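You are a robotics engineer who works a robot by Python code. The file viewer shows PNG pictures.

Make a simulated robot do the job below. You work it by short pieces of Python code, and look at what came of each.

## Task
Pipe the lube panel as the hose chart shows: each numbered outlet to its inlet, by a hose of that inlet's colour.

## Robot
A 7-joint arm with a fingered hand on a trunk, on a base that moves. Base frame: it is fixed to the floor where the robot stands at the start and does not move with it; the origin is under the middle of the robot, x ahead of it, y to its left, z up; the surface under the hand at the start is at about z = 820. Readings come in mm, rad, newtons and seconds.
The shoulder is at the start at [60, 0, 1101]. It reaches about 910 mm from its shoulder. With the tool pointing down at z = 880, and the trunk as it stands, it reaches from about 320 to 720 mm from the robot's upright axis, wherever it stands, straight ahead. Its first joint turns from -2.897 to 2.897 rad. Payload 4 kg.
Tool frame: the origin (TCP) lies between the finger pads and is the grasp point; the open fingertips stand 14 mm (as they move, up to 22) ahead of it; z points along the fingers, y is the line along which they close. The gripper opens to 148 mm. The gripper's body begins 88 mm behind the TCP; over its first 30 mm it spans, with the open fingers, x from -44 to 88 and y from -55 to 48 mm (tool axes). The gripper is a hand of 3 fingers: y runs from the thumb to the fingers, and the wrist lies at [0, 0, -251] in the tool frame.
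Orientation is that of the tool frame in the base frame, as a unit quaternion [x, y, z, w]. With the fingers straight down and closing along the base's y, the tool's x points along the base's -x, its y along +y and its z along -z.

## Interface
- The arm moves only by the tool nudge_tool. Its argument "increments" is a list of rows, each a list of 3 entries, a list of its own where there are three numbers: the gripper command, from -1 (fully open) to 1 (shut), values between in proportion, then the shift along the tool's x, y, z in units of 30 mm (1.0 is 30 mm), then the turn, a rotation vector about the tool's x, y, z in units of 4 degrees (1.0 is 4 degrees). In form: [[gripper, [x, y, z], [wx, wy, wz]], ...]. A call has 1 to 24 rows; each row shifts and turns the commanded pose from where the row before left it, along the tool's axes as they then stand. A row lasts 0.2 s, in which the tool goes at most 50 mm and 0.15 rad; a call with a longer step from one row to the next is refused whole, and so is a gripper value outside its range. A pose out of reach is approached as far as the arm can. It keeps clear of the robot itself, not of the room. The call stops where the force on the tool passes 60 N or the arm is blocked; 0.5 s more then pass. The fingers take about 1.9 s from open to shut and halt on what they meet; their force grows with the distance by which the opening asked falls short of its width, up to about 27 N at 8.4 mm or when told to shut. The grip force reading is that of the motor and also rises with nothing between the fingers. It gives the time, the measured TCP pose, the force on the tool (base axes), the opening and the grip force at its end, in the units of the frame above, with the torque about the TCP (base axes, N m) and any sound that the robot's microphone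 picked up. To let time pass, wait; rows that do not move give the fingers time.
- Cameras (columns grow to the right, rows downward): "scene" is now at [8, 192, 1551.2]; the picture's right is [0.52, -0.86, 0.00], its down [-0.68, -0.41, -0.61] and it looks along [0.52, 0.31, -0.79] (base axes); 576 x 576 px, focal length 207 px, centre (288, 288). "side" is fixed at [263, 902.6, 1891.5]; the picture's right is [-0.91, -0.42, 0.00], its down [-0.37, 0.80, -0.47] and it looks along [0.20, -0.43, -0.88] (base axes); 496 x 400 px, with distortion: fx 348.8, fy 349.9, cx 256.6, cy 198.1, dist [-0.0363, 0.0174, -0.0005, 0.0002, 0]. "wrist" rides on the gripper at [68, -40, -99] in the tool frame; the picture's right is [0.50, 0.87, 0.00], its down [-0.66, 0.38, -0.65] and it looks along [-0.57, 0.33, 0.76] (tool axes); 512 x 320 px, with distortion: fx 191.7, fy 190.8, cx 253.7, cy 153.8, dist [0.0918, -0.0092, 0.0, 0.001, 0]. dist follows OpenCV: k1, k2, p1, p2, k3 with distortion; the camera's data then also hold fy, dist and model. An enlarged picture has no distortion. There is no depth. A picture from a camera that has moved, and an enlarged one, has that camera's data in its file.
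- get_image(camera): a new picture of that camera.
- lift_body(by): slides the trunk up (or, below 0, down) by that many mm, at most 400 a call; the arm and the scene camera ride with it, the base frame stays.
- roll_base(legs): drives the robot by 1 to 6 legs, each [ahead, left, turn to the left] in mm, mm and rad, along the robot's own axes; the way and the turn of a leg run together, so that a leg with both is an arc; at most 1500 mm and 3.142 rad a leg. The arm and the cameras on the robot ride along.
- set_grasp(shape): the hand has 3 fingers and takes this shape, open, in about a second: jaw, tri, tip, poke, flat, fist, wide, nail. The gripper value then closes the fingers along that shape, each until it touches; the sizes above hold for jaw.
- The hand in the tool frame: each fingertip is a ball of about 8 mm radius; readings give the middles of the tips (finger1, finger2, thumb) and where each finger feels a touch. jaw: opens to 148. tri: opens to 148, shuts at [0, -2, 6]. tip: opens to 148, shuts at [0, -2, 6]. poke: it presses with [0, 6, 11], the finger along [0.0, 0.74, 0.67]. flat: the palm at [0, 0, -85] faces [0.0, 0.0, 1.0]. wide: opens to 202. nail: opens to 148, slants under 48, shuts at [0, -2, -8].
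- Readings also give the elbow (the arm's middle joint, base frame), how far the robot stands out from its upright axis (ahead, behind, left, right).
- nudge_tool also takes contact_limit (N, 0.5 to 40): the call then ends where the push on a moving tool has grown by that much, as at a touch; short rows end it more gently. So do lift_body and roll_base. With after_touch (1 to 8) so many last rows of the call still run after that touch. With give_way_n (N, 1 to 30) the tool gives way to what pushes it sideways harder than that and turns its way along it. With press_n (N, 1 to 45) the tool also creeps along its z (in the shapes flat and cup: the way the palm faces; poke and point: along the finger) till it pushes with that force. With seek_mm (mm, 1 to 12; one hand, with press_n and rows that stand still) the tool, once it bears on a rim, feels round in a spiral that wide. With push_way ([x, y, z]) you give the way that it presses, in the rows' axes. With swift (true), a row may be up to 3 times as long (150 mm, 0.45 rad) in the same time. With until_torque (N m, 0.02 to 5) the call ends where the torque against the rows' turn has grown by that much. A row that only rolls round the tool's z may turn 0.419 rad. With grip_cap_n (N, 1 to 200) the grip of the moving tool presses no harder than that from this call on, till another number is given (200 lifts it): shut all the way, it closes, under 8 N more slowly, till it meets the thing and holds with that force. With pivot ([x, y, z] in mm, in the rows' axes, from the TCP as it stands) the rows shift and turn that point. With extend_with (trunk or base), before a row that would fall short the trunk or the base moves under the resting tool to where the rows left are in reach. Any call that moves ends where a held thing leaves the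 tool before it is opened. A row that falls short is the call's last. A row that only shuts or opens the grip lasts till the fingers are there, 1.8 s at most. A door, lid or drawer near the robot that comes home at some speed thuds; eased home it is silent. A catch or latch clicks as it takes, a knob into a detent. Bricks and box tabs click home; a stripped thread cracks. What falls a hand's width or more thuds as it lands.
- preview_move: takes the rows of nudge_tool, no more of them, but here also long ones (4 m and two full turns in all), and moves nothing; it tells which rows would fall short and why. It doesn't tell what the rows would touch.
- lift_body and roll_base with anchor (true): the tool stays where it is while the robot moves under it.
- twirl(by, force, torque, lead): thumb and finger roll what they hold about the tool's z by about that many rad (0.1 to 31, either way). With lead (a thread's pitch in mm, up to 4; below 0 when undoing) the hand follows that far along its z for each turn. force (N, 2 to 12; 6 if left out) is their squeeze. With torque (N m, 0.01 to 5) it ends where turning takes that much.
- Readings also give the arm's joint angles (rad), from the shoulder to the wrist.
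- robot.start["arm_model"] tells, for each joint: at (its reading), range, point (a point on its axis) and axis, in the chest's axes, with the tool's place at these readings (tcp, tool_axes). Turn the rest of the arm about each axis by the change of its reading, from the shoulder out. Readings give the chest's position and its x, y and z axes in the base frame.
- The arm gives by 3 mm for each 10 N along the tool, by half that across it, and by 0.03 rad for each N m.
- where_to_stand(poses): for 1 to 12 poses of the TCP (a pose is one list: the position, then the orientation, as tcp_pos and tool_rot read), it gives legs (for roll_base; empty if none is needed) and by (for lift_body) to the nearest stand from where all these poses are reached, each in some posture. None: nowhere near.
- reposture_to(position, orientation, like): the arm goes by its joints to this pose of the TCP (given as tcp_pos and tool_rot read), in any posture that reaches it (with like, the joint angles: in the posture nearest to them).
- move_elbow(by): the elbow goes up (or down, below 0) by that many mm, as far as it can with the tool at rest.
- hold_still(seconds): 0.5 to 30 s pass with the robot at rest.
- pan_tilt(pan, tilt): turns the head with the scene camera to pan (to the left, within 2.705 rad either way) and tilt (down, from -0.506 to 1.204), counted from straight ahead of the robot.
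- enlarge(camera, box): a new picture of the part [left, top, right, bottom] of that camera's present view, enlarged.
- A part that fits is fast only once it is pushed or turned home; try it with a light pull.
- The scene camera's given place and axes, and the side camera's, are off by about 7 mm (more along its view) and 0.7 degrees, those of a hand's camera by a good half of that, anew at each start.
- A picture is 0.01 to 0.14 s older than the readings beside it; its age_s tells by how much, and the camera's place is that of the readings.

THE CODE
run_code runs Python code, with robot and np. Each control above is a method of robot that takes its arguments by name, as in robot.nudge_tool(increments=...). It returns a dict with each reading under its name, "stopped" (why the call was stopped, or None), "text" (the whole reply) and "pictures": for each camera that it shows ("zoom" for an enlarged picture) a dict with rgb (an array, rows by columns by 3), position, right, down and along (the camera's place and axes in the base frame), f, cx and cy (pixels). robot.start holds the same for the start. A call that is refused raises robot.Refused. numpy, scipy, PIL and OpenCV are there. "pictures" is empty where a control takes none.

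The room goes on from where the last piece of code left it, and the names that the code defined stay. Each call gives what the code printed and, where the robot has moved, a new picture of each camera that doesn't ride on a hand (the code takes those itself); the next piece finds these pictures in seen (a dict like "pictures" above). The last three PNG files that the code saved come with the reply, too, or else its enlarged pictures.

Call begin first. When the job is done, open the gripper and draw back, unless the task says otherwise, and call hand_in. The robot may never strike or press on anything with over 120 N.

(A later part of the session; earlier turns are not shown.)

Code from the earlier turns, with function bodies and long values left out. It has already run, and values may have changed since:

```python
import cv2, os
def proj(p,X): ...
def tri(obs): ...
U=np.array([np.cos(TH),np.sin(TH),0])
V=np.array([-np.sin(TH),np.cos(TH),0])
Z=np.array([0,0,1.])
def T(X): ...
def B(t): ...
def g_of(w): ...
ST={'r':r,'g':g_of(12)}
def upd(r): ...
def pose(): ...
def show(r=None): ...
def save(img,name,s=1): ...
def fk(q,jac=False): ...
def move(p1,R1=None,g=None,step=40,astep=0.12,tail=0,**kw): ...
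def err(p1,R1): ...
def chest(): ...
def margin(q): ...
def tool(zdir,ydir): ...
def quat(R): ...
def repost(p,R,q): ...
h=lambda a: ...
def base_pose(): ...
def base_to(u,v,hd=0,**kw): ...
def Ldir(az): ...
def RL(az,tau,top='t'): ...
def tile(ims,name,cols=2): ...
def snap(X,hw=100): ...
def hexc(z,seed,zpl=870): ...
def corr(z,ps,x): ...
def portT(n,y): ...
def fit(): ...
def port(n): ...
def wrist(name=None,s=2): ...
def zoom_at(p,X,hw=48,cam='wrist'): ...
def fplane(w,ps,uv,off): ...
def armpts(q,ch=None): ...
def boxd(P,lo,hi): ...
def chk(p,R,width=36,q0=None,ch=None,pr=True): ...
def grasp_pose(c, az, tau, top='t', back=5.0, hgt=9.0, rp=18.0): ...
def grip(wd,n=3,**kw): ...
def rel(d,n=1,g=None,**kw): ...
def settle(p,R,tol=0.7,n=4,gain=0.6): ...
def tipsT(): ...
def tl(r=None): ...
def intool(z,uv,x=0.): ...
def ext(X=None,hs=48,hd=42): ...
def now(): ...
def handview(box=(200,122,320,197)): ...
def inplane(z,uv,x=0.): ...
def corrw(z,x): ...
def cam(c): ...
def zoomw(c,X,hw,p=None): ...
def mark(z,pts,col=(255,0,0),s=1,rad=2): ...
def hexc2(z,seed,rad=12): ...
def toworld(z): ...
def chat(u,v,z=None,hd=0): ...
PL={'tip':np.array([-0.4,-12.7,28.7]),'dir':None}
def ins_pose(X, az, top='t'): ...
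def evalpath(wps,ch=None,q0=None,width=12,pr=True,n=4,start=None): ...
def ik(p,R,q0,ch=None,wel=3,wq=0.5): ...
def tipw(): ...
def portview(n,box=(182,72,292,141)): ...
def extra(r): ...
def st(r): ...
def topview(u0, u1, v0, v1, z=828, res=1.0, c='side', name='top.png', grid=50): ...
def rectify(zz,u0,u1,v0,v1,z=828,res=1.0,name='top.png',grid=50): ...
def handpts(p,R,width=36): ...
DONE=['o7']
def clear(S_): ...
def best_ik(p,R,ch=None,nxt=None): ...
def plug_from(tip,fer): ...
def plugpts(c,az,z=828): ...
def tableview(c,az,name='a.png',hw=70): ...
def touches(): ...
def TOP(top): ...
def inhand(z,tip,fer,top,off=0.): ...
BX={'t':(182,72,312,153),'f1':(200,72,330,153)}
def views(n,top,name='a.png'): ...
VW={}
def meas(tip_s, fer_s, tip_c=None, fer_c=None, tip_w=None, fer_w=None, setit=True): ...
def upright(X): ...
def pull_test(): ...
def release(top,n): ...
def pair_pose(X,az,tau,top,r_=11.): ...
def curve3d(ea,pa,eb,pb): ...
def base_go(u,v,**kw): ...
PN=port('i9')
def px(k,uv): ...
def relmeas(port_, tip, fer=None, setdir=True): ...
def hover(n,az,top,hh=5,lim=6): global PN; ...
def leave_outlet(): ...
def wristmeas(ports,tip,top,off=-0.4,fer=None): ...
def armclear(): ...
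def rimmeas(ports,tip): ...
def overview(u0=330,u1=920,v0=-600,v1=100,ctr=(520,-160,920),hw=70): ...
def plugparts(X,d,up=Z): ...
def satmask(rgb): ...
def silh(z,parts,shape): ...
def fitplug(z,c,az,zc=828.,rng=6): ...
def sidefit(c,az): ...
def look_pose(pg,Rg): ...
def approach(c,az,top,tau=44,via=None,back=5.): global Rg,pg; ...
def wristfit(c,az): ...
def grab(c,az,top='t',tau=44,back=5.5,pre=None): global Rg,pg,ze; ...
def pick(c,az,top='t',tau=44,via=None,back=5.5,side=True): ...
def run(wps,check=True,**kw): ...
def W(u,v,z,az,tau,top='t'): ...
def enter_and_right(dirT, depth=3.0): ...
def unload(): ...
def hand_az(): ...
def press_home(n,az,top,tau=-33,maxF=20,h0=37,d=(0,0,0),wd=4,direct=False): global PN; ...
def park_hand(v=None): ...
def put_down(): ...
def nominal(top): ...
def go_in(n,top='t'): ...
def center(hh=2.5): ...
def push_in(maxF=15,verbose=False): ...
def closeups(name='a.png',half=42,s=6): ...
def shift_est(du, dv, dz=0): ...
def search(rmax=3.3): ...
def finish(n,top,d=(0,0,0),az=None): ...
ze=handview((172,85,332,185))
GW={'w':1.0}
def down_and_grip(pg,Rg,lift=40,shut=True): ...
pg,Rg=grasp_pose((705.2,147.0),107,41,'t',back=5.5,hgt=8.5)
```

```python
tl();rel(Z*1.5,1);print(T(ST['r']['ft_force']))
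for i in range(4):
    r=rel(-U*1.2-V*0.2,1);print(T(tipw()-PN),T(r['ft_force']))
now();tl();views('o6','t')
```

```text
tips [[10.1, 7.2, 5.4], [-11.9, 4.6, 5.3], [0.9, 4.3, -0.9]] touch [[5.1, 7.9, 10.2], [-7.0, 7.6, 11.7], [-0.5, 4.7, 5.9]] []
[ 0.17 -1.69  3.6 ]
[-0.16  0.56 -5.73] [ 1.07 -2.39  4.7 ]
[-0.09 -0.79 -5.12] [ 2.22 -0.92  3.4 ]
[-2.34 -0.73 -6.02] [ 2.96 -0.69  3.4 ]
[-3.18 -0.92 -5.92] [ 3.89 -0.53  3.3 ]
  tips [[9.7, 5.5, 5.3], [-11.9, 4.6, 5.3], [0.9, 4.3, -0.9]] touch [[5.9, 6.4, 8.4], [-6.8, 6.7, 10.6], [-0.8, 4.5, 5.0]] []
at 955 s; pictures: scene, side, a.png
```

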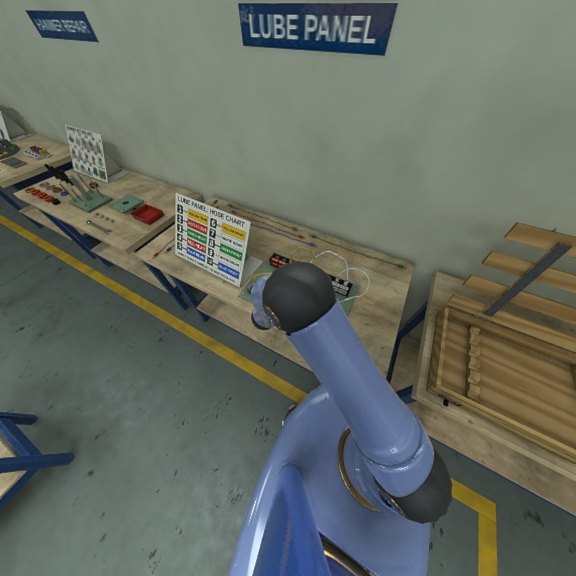

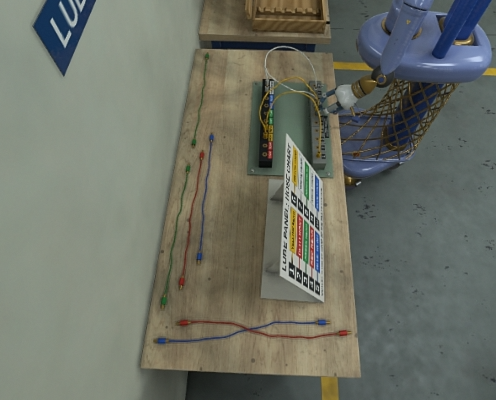

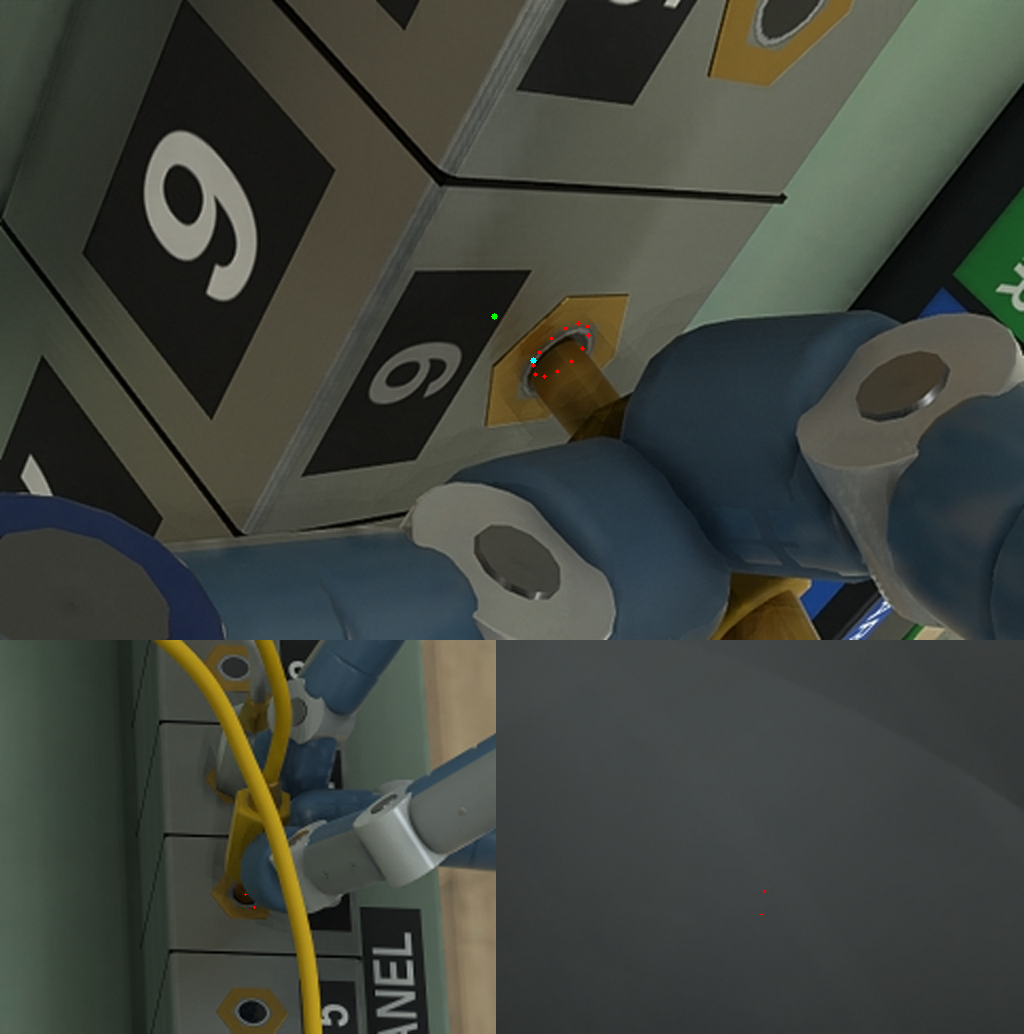

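```python
rel(U*0.6,1)
snap=False
for i in range(9):
    r=rel(-Z*1.3,1);F=T(r['ft_force']);print(T(tipw()-PN),F,r.get('heard'),r['stopped'])
    if r.get('heard'): snap=True;break
    if F[2]>11 or r['stopped']: break
tl();views('o6','t')
```

```text
[-2.72 -1.22 -8.17] [ 3.99 -0.57  3.4 ] None None
[-2.44 -0.63 -7.34] [ 2.62 -1.52  4.2 ] None None
[-2.36 -0.65 -7.41] [ 3.63 -1.18  6.5 ] None None
[-4.26 -0.57 -9.29] [2.77 0.15 9.1 ] None None
[ -4.07  -0.11 -10.99] [ 3.15 -0.76 10.8 ] None None
[ -4.12  -0.12 -11.28] [ 2.71  0.28 11.5 ] None None
  tips [[10.3, 7.8, 4.6], [-10.7, 5.1, 4.9], [-0.4, 4.7, -0.8]] touch [[5.8, 8.0, 8.7], [-6.8, 6.7, 10.8], None] []
at 958 s; pictures: scene, side, a.png
```

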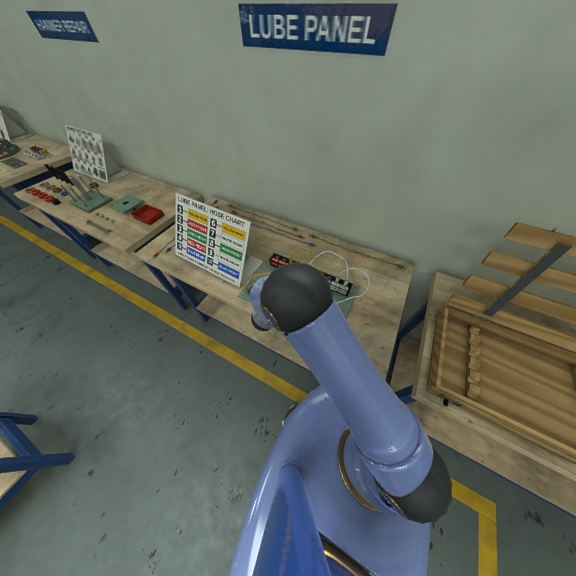

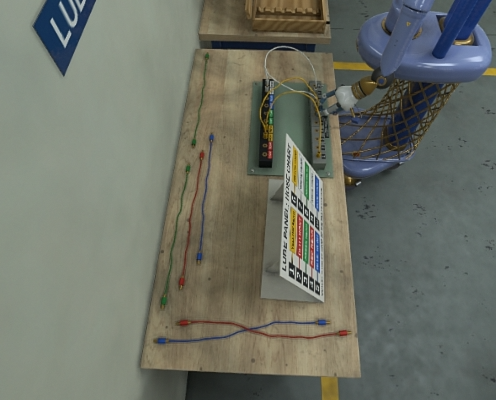

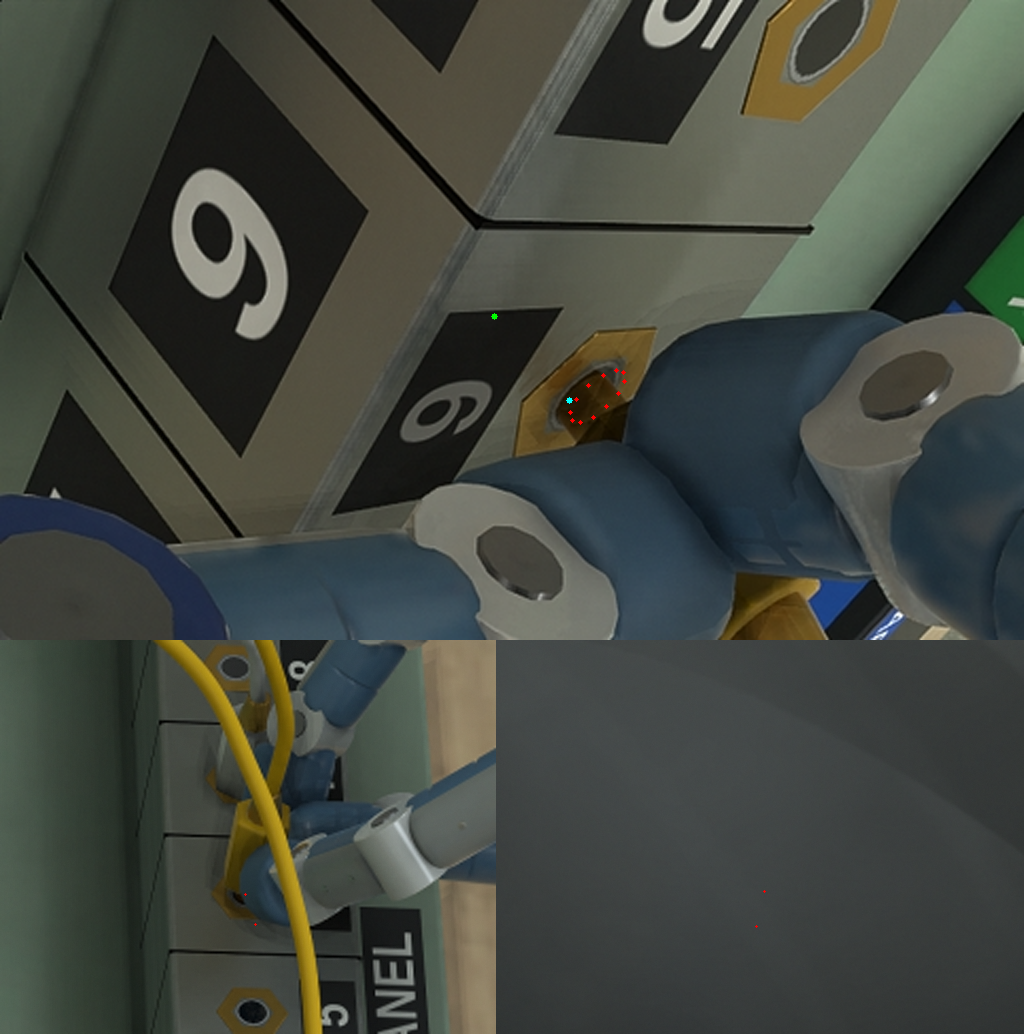

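```python
unload();release('t','o6');DONE.remove('o6');now()
print(press_home('o6',180,'t',h0=39),DONE)
```

```text
released o6 [-0.54  0.01  0.  ] None
(array([ 0.2, -0.4, -0.4]), np.float64(0.4)) [-0.03  0.45 -0.3 ]
heard snap [-1.53  0.74  8.  ]
38.4:2.2 38.3:4.7 38.7:7.5 38.3:8.1 35.5:10.0 35.5:11.4 32.9:8.9 31.5:8.0 [-1.53  0.74  8.  ]
  tips [[7.8, 4.9, 5.0], [-7.8, 5.9, 5.3], [-0.5, -6.3, 4.5]] touch [[2.3, 4.2, 8.6], [-3.2, 3.6, 7.8], [1.4, -4.6, 10.4]] ['heard: snap']
True ['o7', 'i10', 'i9', 'o9', 'i4', 'o1', 'i3', 'o6']
at 976 s; pictures: scene, side, a.png
```

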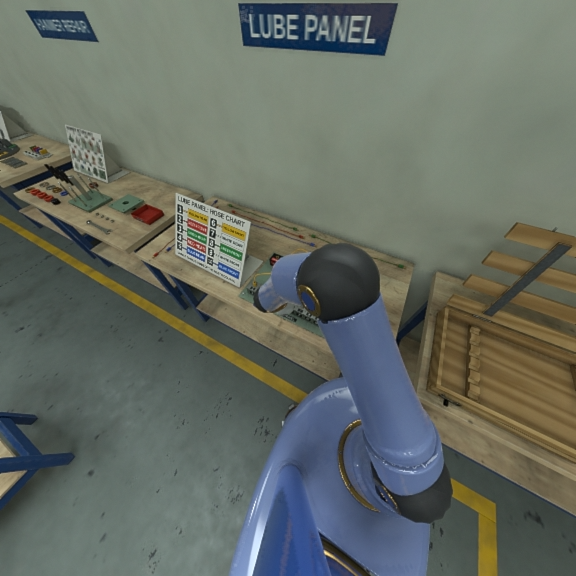

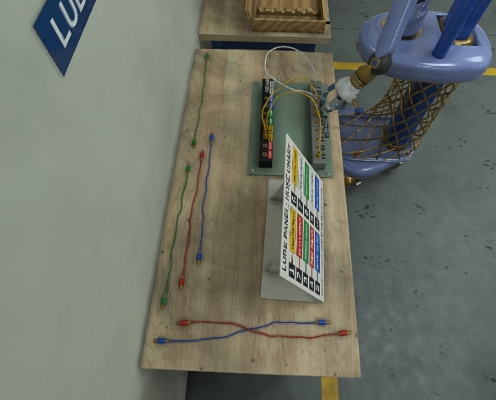

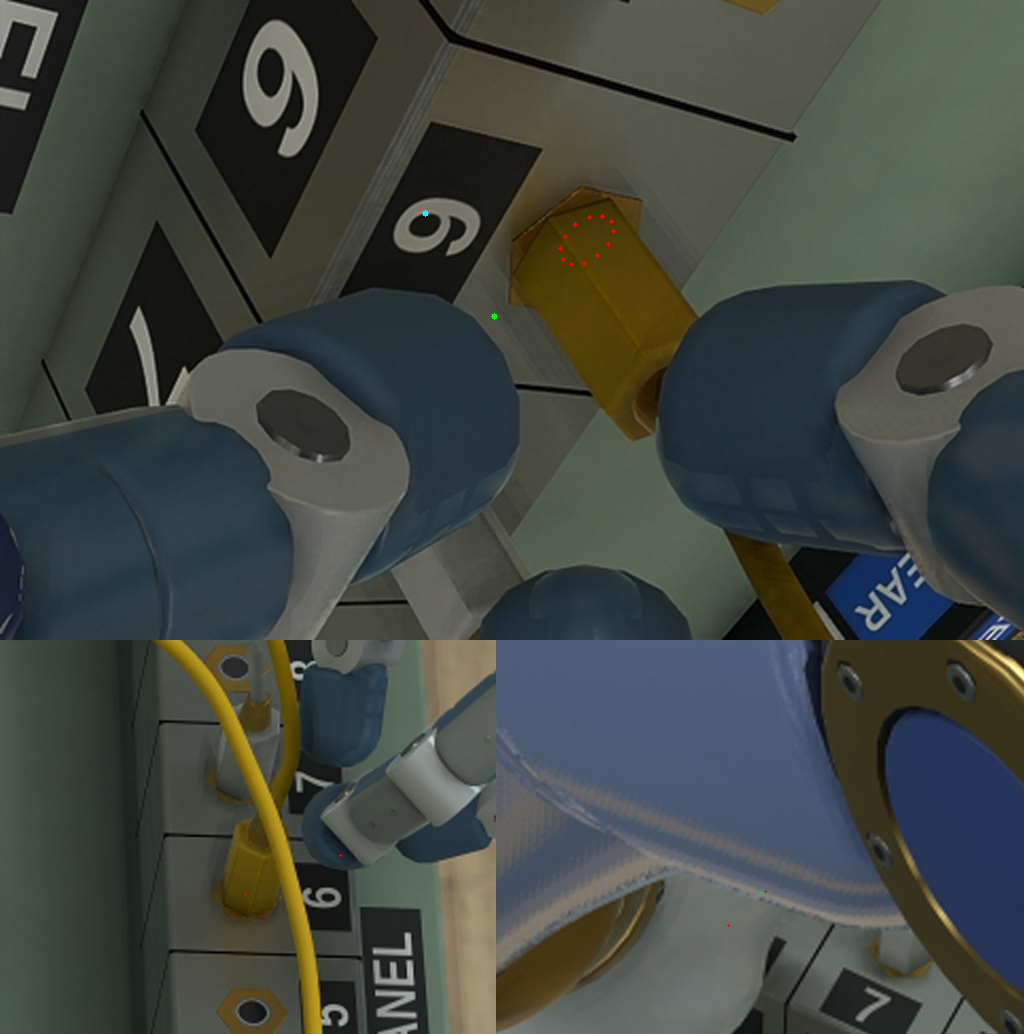

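```python
rel(-U*25+Z*15,2);leave_outlet();park_hand();base_go(40,-250);upd(robot.pan_tilt(pan=0.0,tilt=0.95))
move(B([400,-520,1250]),RL(-130,0),step=40)
e1=zoomw('scene',B([490,-160,930]),62);e2=zoomw('side',B([490,-160,930]),62)
tile([cv2.resize(e1['rgb'],None,fx=1.3,fy=1.3),cv2.resize(e2['rgb'],None,fx=1.5,fy=1.5)],'a.png')
```

```text
base (array([  40.99, -249.37, 1148.9 ]), np.float64(-0.06657178228901243)) None [131.7, -216.0, 0.389]
at 988 s; pictures: scene, side, a.png
```

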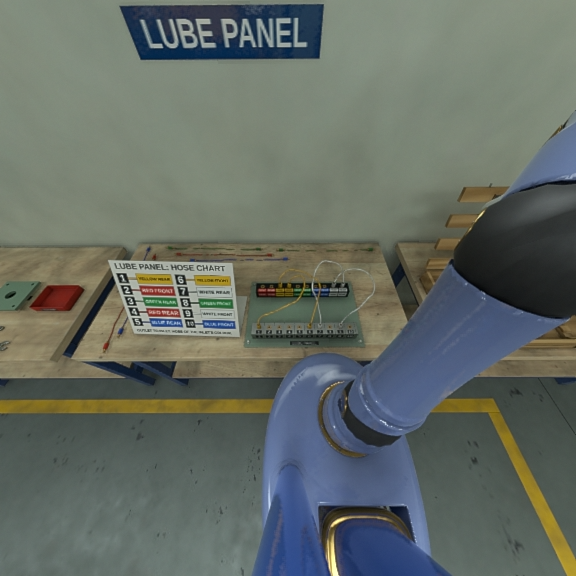

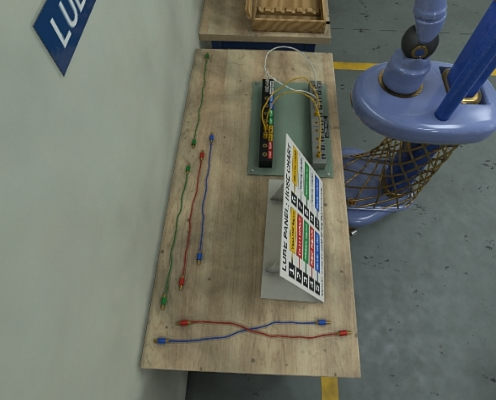

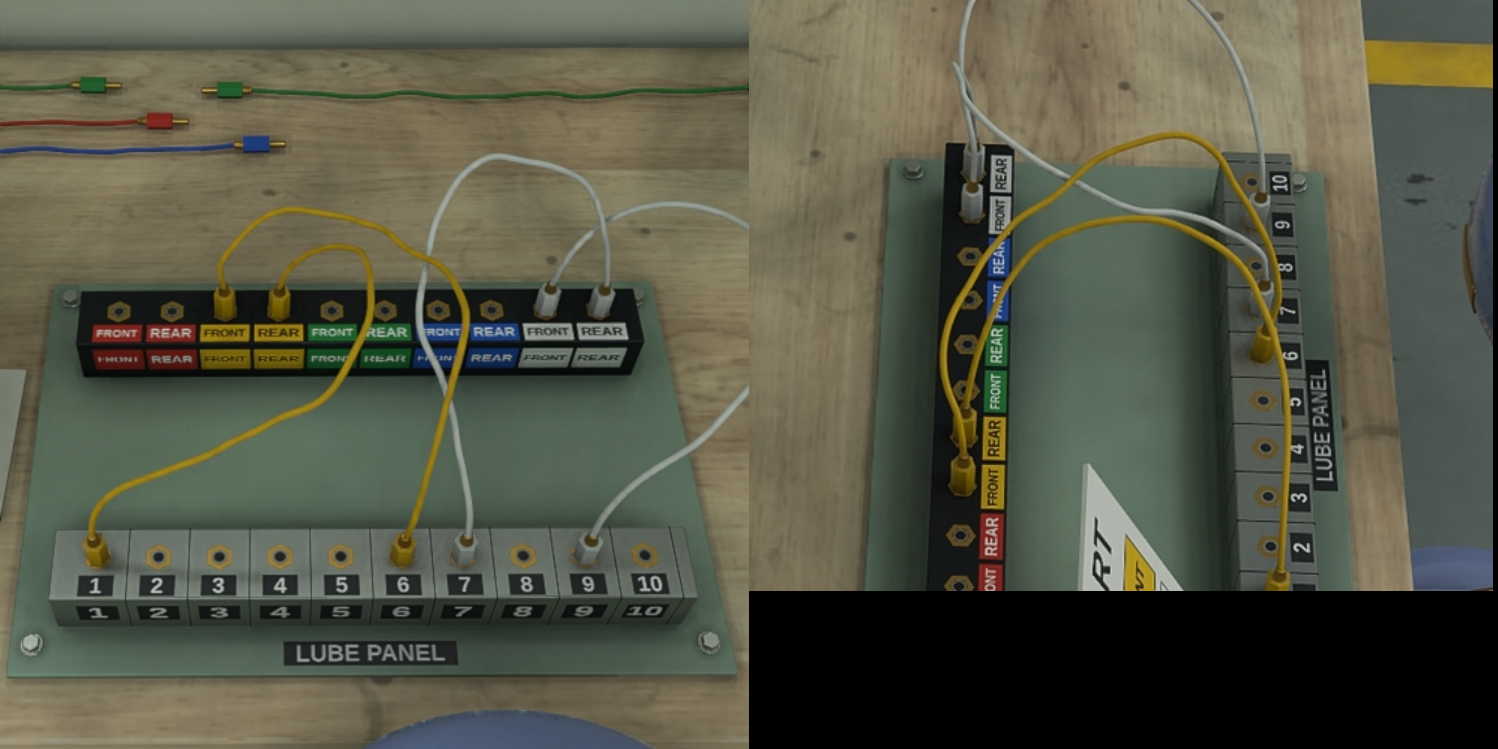

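```python
def stage_grab(c,az,haz,tau,top='t',via=None,w0=32,w1=26):
    global pg,Rg,ze
    c,az=sidefit(c,az)
    pg,Rg=grasp_pose(c,haz,tau,top,back=0,hgt=8.5)
    ph=B(via);qg=best_ik(ph,Rg);q,m,e=evalpath([(pg+Z*130,Rg),(pg,Rg)],None,qg,w1,start=(ph,Rg))
    if e>2: raise RuntimeError('not reachable')
    grip(w0,1);repost(ph,Rg,qg);move(pg+Z*130,Rg,step=30);move(pg+Z*30,Rg,step=20);move(pg+Z*12,Rg,step=8);print(settle(pg+Z*10,Rg,tol=.8))
    rel(-Z*6,3,contact_limit=3);grip(w1,2);r=rel(-Z*8,6,contact_limit=2.5)
    print('down',T(pose()[0]-pg),T(r['ft_force']),'tips z',tipsT()[:,2]);za=handview((182,90,332,184))
    grip(19,2);rel(-Z*3,3,contact_limit=2.5)
    grip(None,3);grip(None,2);rel(Z*8,3);rel(Z*17,3);r=grip(None,3)
    print('held: w',r['grip_width'],'ff',r['finger_force'],r['fingertips'],r.get('touch'),r['stopped'])
    ze=handview((182,90,332,184));tile([za,ze],'a.png')
base_go(60,-220)
stage_grab((790,-85),-90,72,35,'t',via=(640,-150,1220))
```

```text
base (array([  59.8 , -219.38, 1148.9 ]), np.float64(-0.010159175882557131)) None [136.4, -181.1, 0.39]
side fit [789.38 -79.53] -89.3 q 0.33
[791. -76. 970.] [-0.01  1.09 -0.    0.9   0.68  1.05  1.58] m 0.81 e 0.4 {}
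[791. -76. 840.] [-0.01  1.33 -0.    0.82  0.75  0.92  1.45] m 0.73 e 0.6 {'h_table': 0}
(array([-0.7,  0.4, -0.3]), np.float64(0.6))
down [-0.75  0.61  0.52] [0.65 0.27 1.5 ] tips z [829.49 829.31 846.84]
held: w 6.7 ff 19.5 [[10.5, 3.1, 5.3], [-10.4, 4.0, 4.7], [-0.7, -2.5, 2.6]] [[6.2, 5.3, 10.3], [-6.3, 5.4, 10.2], [0.7, -0.1, 6.0]] None
at 1012 s; pictures: scene, side, a.png
```

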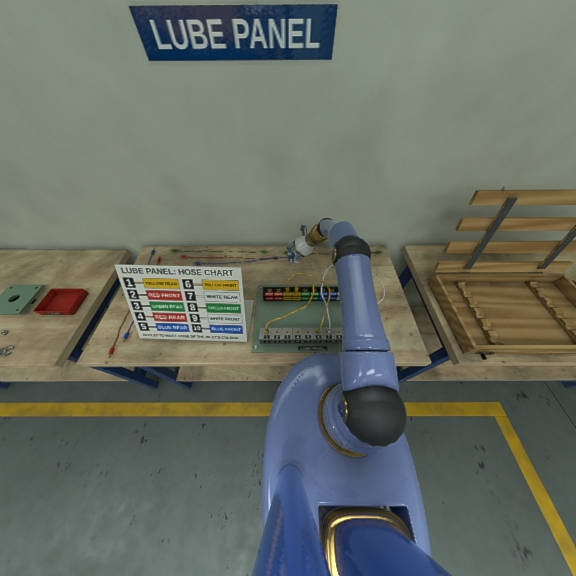

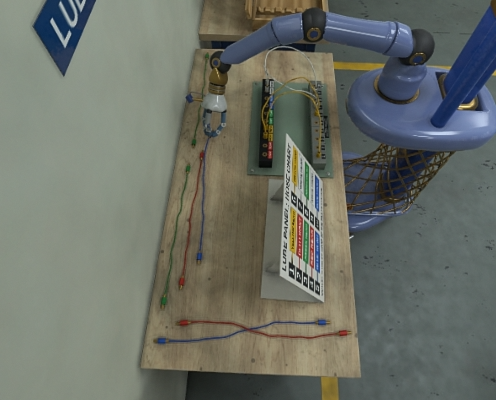

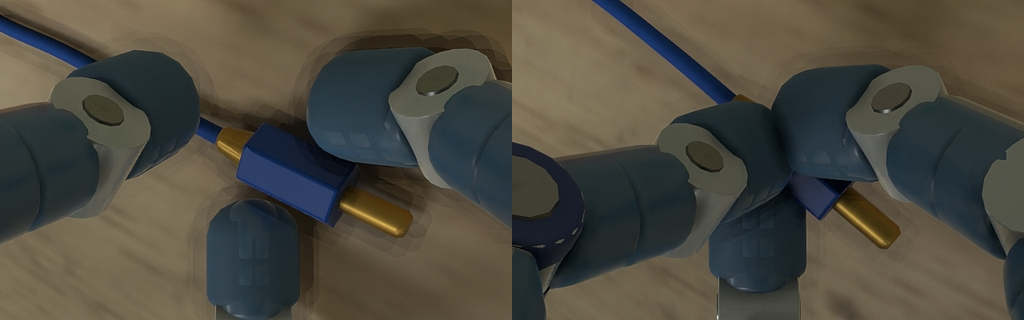

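```python
def satmask(rgb):
    hsv=cv2.cvtColor(cv2.GaussianBlur(rgb,(0,0),.8),cv2.COLOR_RGB2HSV).astype(float);H_,S_=hsv[...,0],hsv[...,1]/255
    thr=np.where((H_>90)&(H_<=107),.72,np.where(H_<35,.56,.42))
    return np.clip((S_-thr)/.06,-1,1)
GW['w']=None
run([W(750,-150,868,82,35),W(715,-205,864,95,35)],step=15)
put_down();run([W(705,-205,1000,95,30),W(620,-200,1220,120,10)],step=30)
im,_=topview(600,920,-350,350,res=.8,name='b.png')
c,az=sidefit((715,-208),-87)
```

```text
t 1015.2 T [ 715.15 -205.09  865.2 ] F(T) [-0.23  1.28  0.5 ] w 6.5 ff 18.7 stop None q [0.248, 1.257, 0.091, 0.902, 0.527, 1.232, 1.028]
put [-0.09  0.58  1.1 ] True [833.07 833.58 838.51]
t 1024.4 T [ 618.01 -198.95 1221.3 ] F(T) [-0.52 -0.22  1.  ] w 29.8 ff 0.0 stop None q [0.035, 0.51, 0.005, 1.042, 0.147, 1.677, 1.03]
side fit [ 714.93 -208.13] -85.0 q 0.54
at 1024 s; pictures: scene, side, b.png
```

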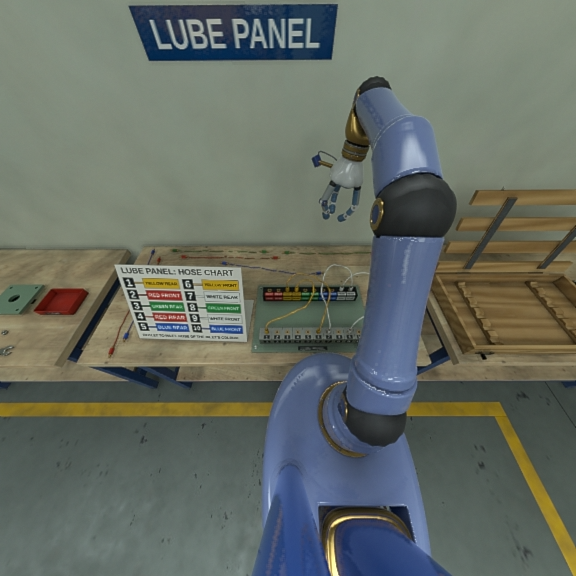

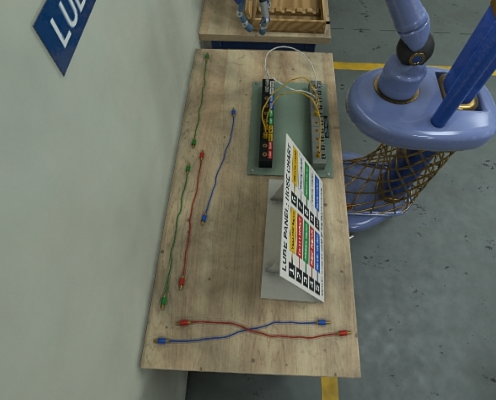

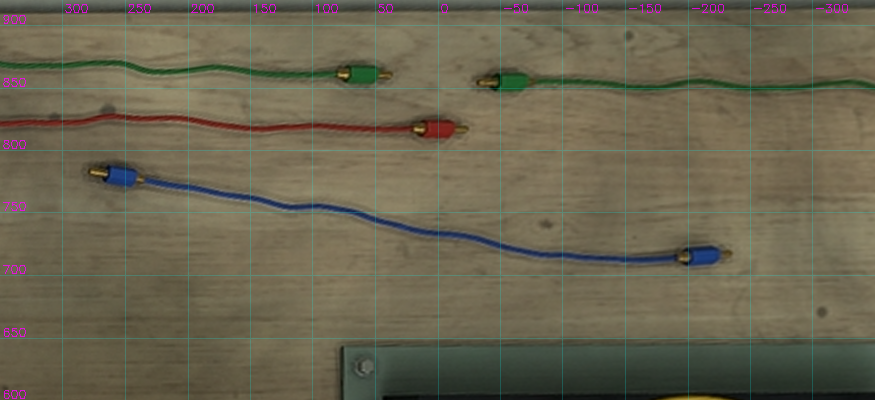

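```python
pick(c,az,'t',via=(620,-200,1220),side=False)
```

```text
[ 715. -205.  970.] [-0.31  1.06 -0.    1.04 -0.77  1.34 -1.04] m 0.48 e 0.3 {}
[ 715. -205.  840.] [-0.31  1.32 -0.    0.94 -0.8   1.23 -0.93] m 0.70 e 0.5 {'h_table': 0}
t 1031.8 T [ 690.76 -190.55  878.6 ] F(T) [ 0.61 -0.36  0.  ] w 39.4 ff 0.0 stop None q [-0.396, 1.171, -0.087, 1.134, -0.726, 1.178, -0.902]
{'chart': 98, 'plugs': 99}
wrist fit [ 714.91 -207.55] -86.0 q 0.72 shift [-0.02  0.58]
down [-0.18 -0.46 -0.97] [0.35 0.07 2.  ] [[701.7, -207.6, 819.9], [727.5, -206.0, 820.0], None] tips z [828.97 829.   847.56]
held: w 5.4 ff 27.0 [[11.4, 4.2, 4.7], [-9.8, 4.1, 5.0], [0.3, -1.8, 1.8]] [[5.9, 5.8, 11.1], [-6.2, 4.9, 9.6], None] None
at 1046 s; pictures: scene, side, a.png
```

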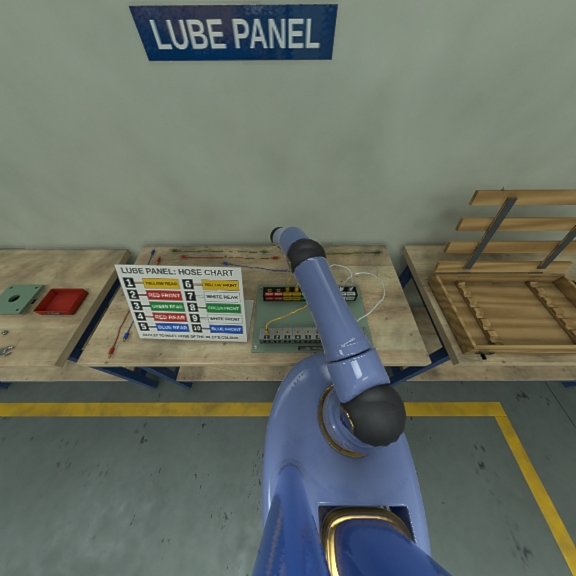

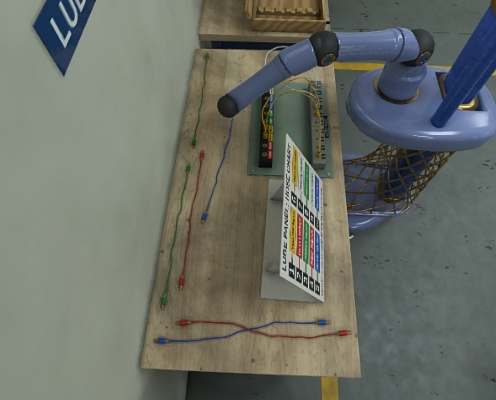

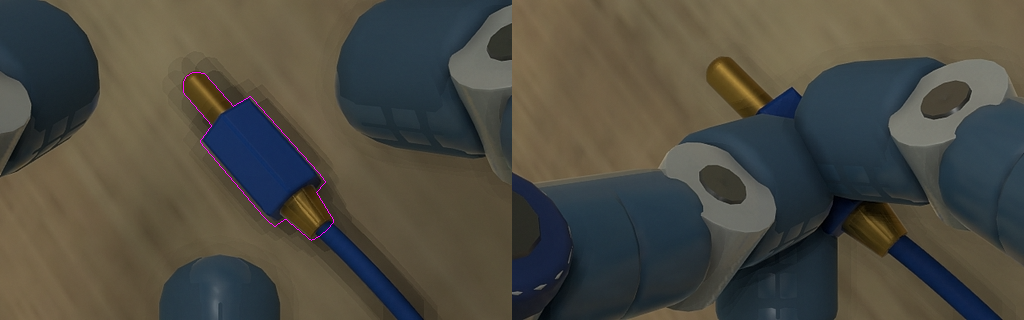

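```python
def check(name='a.png',half=42,s=6,top='t'):
    now();ims=[];wide=[]
    z=toworld(handview(BX[top]));VW['z']=z;VW['o']={}
    for k,c_ in(('s','side'),('c','scene')):
        e=zoomw(c_,PN+Z*20,16);VW['e2' if k=='s' else 'e1']=e;uv=proj(e,PN+Z*5)[0].round().astype(int)
        ims.append(cv2.resize(e['rgb'][uv[1]-half:uv[1]+half,uv[0]-half:uv[0]+half],None,fx=s,fy=s,interpolation=cv2.INTER_CUBIC));VW['o'][k]=(uv-half,s,np.array([0 if k=='s' else 504,0]))
        im=e['rgb'].copy();a,b=proj(e,[PN,PN+Z*48]).round().astype(int);cv2.line(im,tuple(a.tolist()),tuple(b.tolist()),(255,0,255),1)
        cy=uv[1];im=im[max(0,cy-220):cy+60,max(0,uv[0]-240):uv[0]+240];wide.append(im);VW['o'][k+'w']=(np.array([max(0,uv[0]-240),max(0,cy-220)]),1,np.array([0 if k=='s' else 504,504]))
    uv=proj(z,PN+Z*4)[0].round().astype(int);o=np.maximum(uv-56,0);ims.append(cv2.resize(z['rgb'][o[1]:o[1]+126,o[0]:o[0]+126],None,fx=4,fy=4,interpolation=cv2.INTER_CUBIC));VW['o']['w']=(o,4,np.array([1008,0]))
    wide.append(z['rgb'][30:,:504]);VW['o']['ww']=(np.array([0,30]),1,np.array([1008,504]))
    out=np.zeros((504+290,1512,3),np.uint8)
    for k in range(3):
        out[:ims[k].shape[0],504*k:504*k+ims[k].shape[1]]=ims[k];wd=wide[k][:290,:504];out[504:504+wd.shape[0],504*k:504*k+wd.shape[1]]=wd
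    save(np.clip(255*(out/255.)**.72,0,255).astype(np.uint8),name);print('tip est',T(tipw()-PN),'F',T(ST['r']['ft_force']));tl()
def pk(uv):
    k='scw'[int(uv[0]//504)];kk=k+('w' if uv[1]>504 else '');o,s,off=VW['o'][kk]
    return k,(np.array(uv,float)-off+.5)/s-.5+o
def cmeas(ports,tips,fers=None):
    # picks in the check picture: hole centres, centre of the stem's end, ferrule ends
    p,R=pose();CV={'s':VW['e2'],'c':VW['e1'],'w':VW['z']};off={k:np.zeros(2) for k in CV}
    for uv in ports: k,x=pk(uv);off[k]=proj(CV[k],PN)[0]-x
    ob=lambda L_:[(CV[k],x+off[k]) for k,x in map(pk,L_)]
    a,e=tri(ob(tips));print('tip',T(a-PN),e,'was',T(tipw()-PN));PL['tip']=R.T@(a-p)
    if fers:
        b,e=tri(ob(fers));d=(a-b)/np.linalg.norm(a-b);print('fer',T(b-PN),e,'len %.1f'%np.linalg.norm(a-b),'dir',T(d));PL['dir']=R.T@d
def hover(n,az,top,hh=4.5,lim=6):
    global PN
    PN=port(n);p1,R1=ins_pose(PN+Z*hh,az,top)
    r=move(p1+Z*10,R1,step=10,astep=.05,contact_limit=lim)
    if not r['stopped']:
        move(p1+Z*2,R1,step=4);settle(p1,R1,tol=.9,n=3)
    show();check(top=top)
def finish(n,top,d=(0,0,0),az=None):
    az=hand_az() if az is None else az
    s_=push_in()
    if s_=='snap':
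        if pull_test(): release(top,n)
    elif s_ in('slip','nosnap'):
        unload();release(top,n);DONE.remove(n);now()
        s_='pressed' if press_home(n,az,top,d=d,h0=38) else 'press failed'
    if s_=='rim': check(top=top)
    else: small(n,top)
    print(n,s_,DONE,armclear());return s_
def small(n,top):
    z=toworld(handview(BX[top]));tile([z,zoomw('side',port(n)+Z*20,16)['rgb'][40:360]],'a.png')
PL['tip'],PL['dir']=inhand(ze,(203,64),(383,246),'t',off=-0.4)
run([W(695,-270,900,-80,5)],step=20)
base_go(58,-440,anchor=True)
p1,R1=ins_pose(port('i8')+Z*22+Ldir(-42)*14+V*5,-42,'t')
run([W(650,-265,930,-55,-25),(p1,R1)],step=15)
hover('i8',-42,'t')
```

```text
tip [ -0.4  -14.22  27.7 ] len 43.9 angle 39.3
t 1047.9 T [ 696.68 -270.6   901.2 ] F(T) [-0.52  0.32  0.2 ] w 5.2 ff 27.0 stop None q [0.213, 0.96, 0.281, 1.285, -0.398, 0.932, -1.56]
base (array([  32.71, -219.96, 1149.6 ]), np.float64(-0.012350761692460748)) None [111.5, -188.8, 0.395]
base (array([  31.7 , -441.65, 1150.1 ]), np.float64(-0.18468831680459896)) None [200.7, -394.0, 0.39]
base (array([  58.28, -441.51, 1150.6 ]), np.float64(0.007914507439957174)) None [224.7, -386.8, 0.391]
t 1059.3 T [ 601.97 -262.23  921.7 ] F(T) [ 0.14 -0.71 -0.5 ] w 5.2 ff 26.6 stop None q [0.202, 1.384, 0.763, 0.827, -0.052, 1.627, -2.168]
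t 1062.5 T [ 594.16 -260.18  904.6 ] F(T) [ 0.3  0.2 -0.2] w 5.2 ff 26.8 stop None q [0.202, 1.395, 0.752, 0.866, -0.063, 1.587, -2.178]
tip est [-0.01 -1.16  4.85] F [-0.09  0.04  0.3 ]
  tips [[11.4, 4.2, 4.7], [-9.8, 4.1, 5.0], [1.2, 0.4, 1.0]] touch [[5.8, 4.9, 11.2], [-5.4, 4.4, 10.0], None] []
at 1063 s; pictures: scene, side, a.png
```

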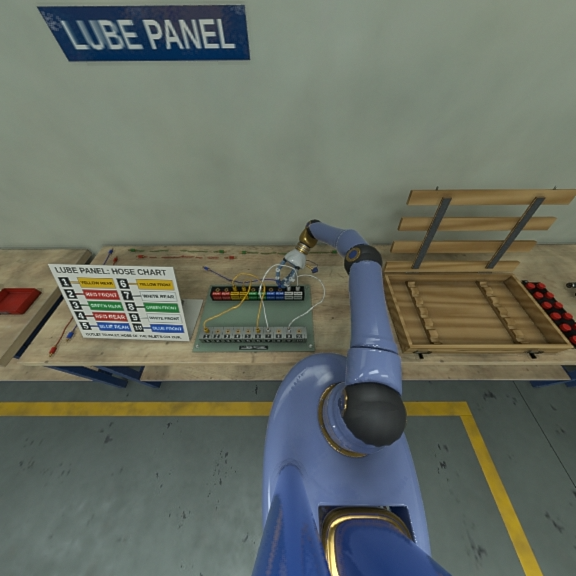

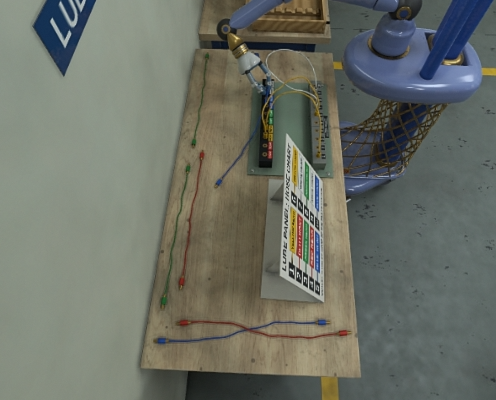

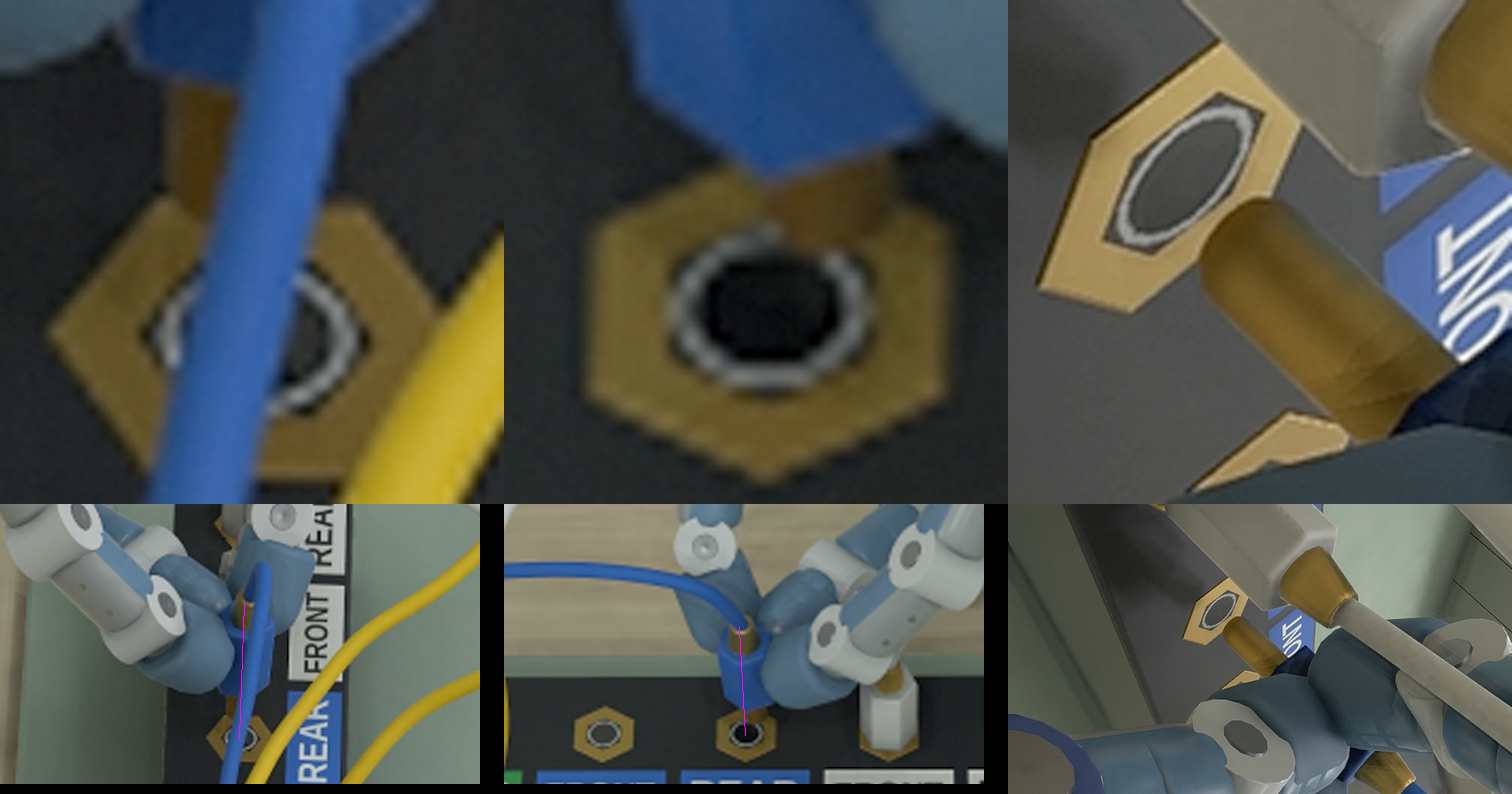

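```python
check()
```

```text
Kd (p)
ray (p, uv)
onz (p, uv, z)
proj (p, X)
tri (obs)
T (X)
B (t)
g_of (w)
upd (r)
pose ()
rows_between (p0, R0, p1, R1, g, step=40, astep=0.12, nmin=1)
show (r=None)
save (img, name, s=1)
fk (q, jac=False)
move (p1, R1=None, g=None, step=40, astep=0.12, tail=0, **kw)
err (p1, R1)
chest ()
least_squares (fun, x0, jac='2-point', bounds=(-inf, inf), method='trf', ftol=1e-08, xtol=1e-08, gtol=1e-08, x_scale=None, loss='linear', f_scale=1.0, diff_step=None, tr_solver=None, tr_options=None, jac_sparsity=None, max_nfev=None, verbose=0, args=(), kwargs=None, callback=None, workers=None)
ik (p, R, q0, ch=None, wel=3, wq=0.5)
margin (q)
tool (zdir, ydir)
quat (R)
repost (p, R, q)
wrist (name=None, s=2)
h (a)
base_pose ()
base_to (u, v, hd=0, **kw)
Ldir (az)
RL (az, tau, top='t')
zoom_at (p, X, hw=48, cam='wrist')
tile (ims, name, cols=2)
hexc (z, seed, zpl=870)
corr (z, ps, x)
portT (n, y)
fit ()
port (n)
fplane (w, ps, uv, off)
handpts (p, R, width=36)
armpts (q, ch=None)
boxd (P, lo, hi)
clear (S_)
chk (p, R, width=36, q0=None, ch=None, pr=True)
grasp_pose (c, az, tau, top='t', back=5.0, hgt=9.0, rp=18.0)
grip (wd, n=3, **kw)
settle (p, R, tol=0.7, n=4, gain=0.6)
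rel (d, n=1, g=None, **kw)
tipsT ()
tl (r=None)
handview (box=(200, 122, 320, 197))
intool (z, uv, x=0.0)
ext (X=None, hs=48, hd=42)
now ()
inplane (z, uv, x=0.0)
corrw (z, x)
cam (c)
zoomw (c, X, hw, p=None)
mark (z, pts, col=(255, 0, 0), s=1, rad=2)
hexc2 (z, seed, rad=12)
res (x)
toworld (z)
chat (u, v, z=None, hd=0)
ins_pose (X, az, top='t')
evalpath (wps, ch=None, q0=None, width=12, pr=True, n=4, start=None)
tipw ()
portview (n, box=(182, 72, 292, 141))
extra (r)
st (r)
topview (u0, u1, v0, v1, z=828, res=1.0, c='side', name='top.png', grid=50)
rectify (zz, u0, u1, v0, v1, z=828, res=1.0, name='top.png', grid=50)
best_ik (p, R, ch=None, nxt=None)
plug_from (tip, fer)
plugpts (c, az, z=828)
tableview (c, az, name='a.png', hw=70)
touches ()
down_and_grip (pg, Rg, lift=40, shut=True)
TOP (top)
inhand (z, tip, fer, top, off=0.0)
views (n, top, name='a.png')
meas (tip_s, fer_s, tip_c=None, fer_c=None, tip_w=None, fer_w=None, setit=True)
upright (X)
push_in (maxF=15, verbose=False)
pull_test ()
release (top, n)
finish (n, top, d=(0, 0, 0), az=None)
pair_pose (X, az, tau, top, r_=11.0)
press_home (n, az, top, tau=-33, maxF=20, h0=37, d=(0, 0, 0), wd=4, direct=False)
curve3d (ea, pa, eb, pb)
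base_go (u, v, **kw)
approach (c, az, top, tau=44, via=None, back=5.0)
px (k, uv)
relmeas (port_, tip, fer=None, setdir=True)
center (hh=2.5)
pick (c, az, top='t', tau=44, via=None, back=5.5, side=True)
hover (n, az, top, hh=4.5, lim=6)
leave_outlet ()
wristmeas (ports, tip, top, off=-0.4, fer=None)
armclear ()
rimmeas (ports, tip)
overview (u0=330, u1=920, v0=-600, v1=100, ctr=(520, -160, 920), hw=70)
minimize (fun, x0, args=(), method=None, jac=None, hess=None, hessp=None, bounds=None, constraints=(), tol=None, callback=None, options=None)
plugparts (X, d, up=array([0., 0., 1.]))
satmask (rgb)
silh (z, parts, shape)
fitplug (z, c, az, zc=828.0, rng=6)
sidefit (c, az)
look_pose (pg, Rg)
wristfit (c, az)
grab (c, az, top='t', tau=44, back=5.5, pre=None)
run (wps, check=True, **kw)
W (u, v, z, az, tau, top='t')
enter_and_right (dirT, depth=3.0)
unload ()
hand_az ()
park_hand (v=None)
put_down ()
nominal (top)
go_in (n, top='t')
closeups (name='a.png', half=42, s=6)
shift_est (du, dv, dz=0)
search (rmax=3.3)
stage_grab (c, az, haz, tau, top='t', via=None, w0=32, w1=26)
check (name='a.png', half=42, s=6, top='t')
pk (uv)
small (n, top)
tip est [ 0.03 -1.07  4.85] F [ 0.14  0.59 -0.3 ]
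  tips [[11.4, 4.2, 4.7], [-9.8, 4.1, 5.0], [1.2, 0.4, 1.0]] touch [[6.3, 5.0, 10.4], [-5.7, 4.3, 9.6], None] []
at 1064 s; pictures: scene, side, a.png
```

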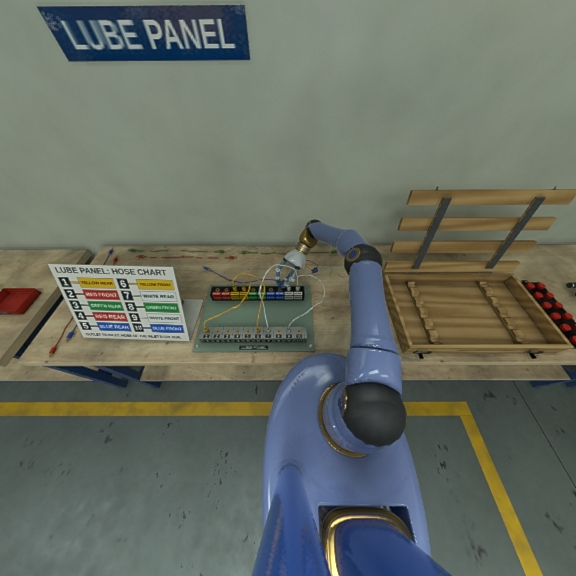

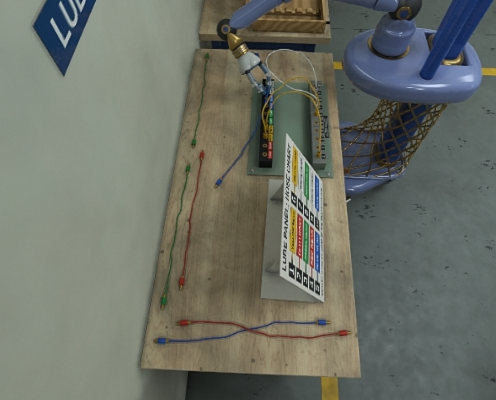

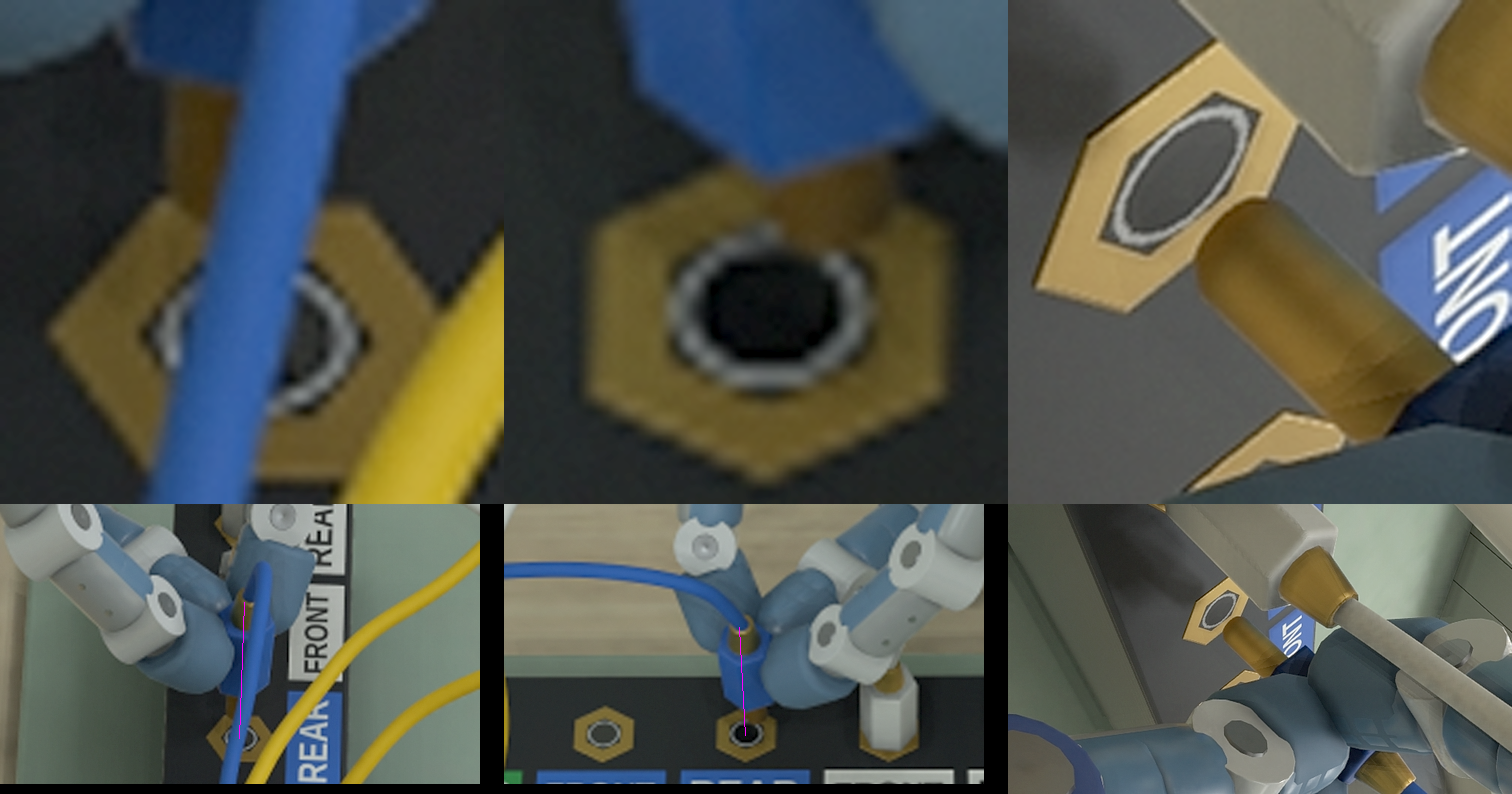

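```python
cmeas([(259,338),(770,310),(1181,172)],[(235,195),(836,200),(1232,230)],[(247,601),(743,626)])
center(2.0);check()
```

```text
tip [ 1.51 -3.19  5.63] [0.21, 0.39, 0.25] was [ 0.03 -1.07  4.85]
fer [-0.22 -0.78 47.68] [0.11, 0.11] len 42.2 dir [ 0.04 -0.06 -1.  ]
centre [-0.31  0.17  1.39] 2
tip est [-0.31  0.17  1.29] F [-0.18 -0.68  0.7 ]
  tips [[11.4, 4.2, 4.7], [-9.8, 4.1, 5.0], [1.2, 0.4, 1.0]] touch [[6.5, 5.6, 11.1], [-5.9, 5.1, 9.9], None] []
at 1066 s; pictures: scene, side, a.png
```

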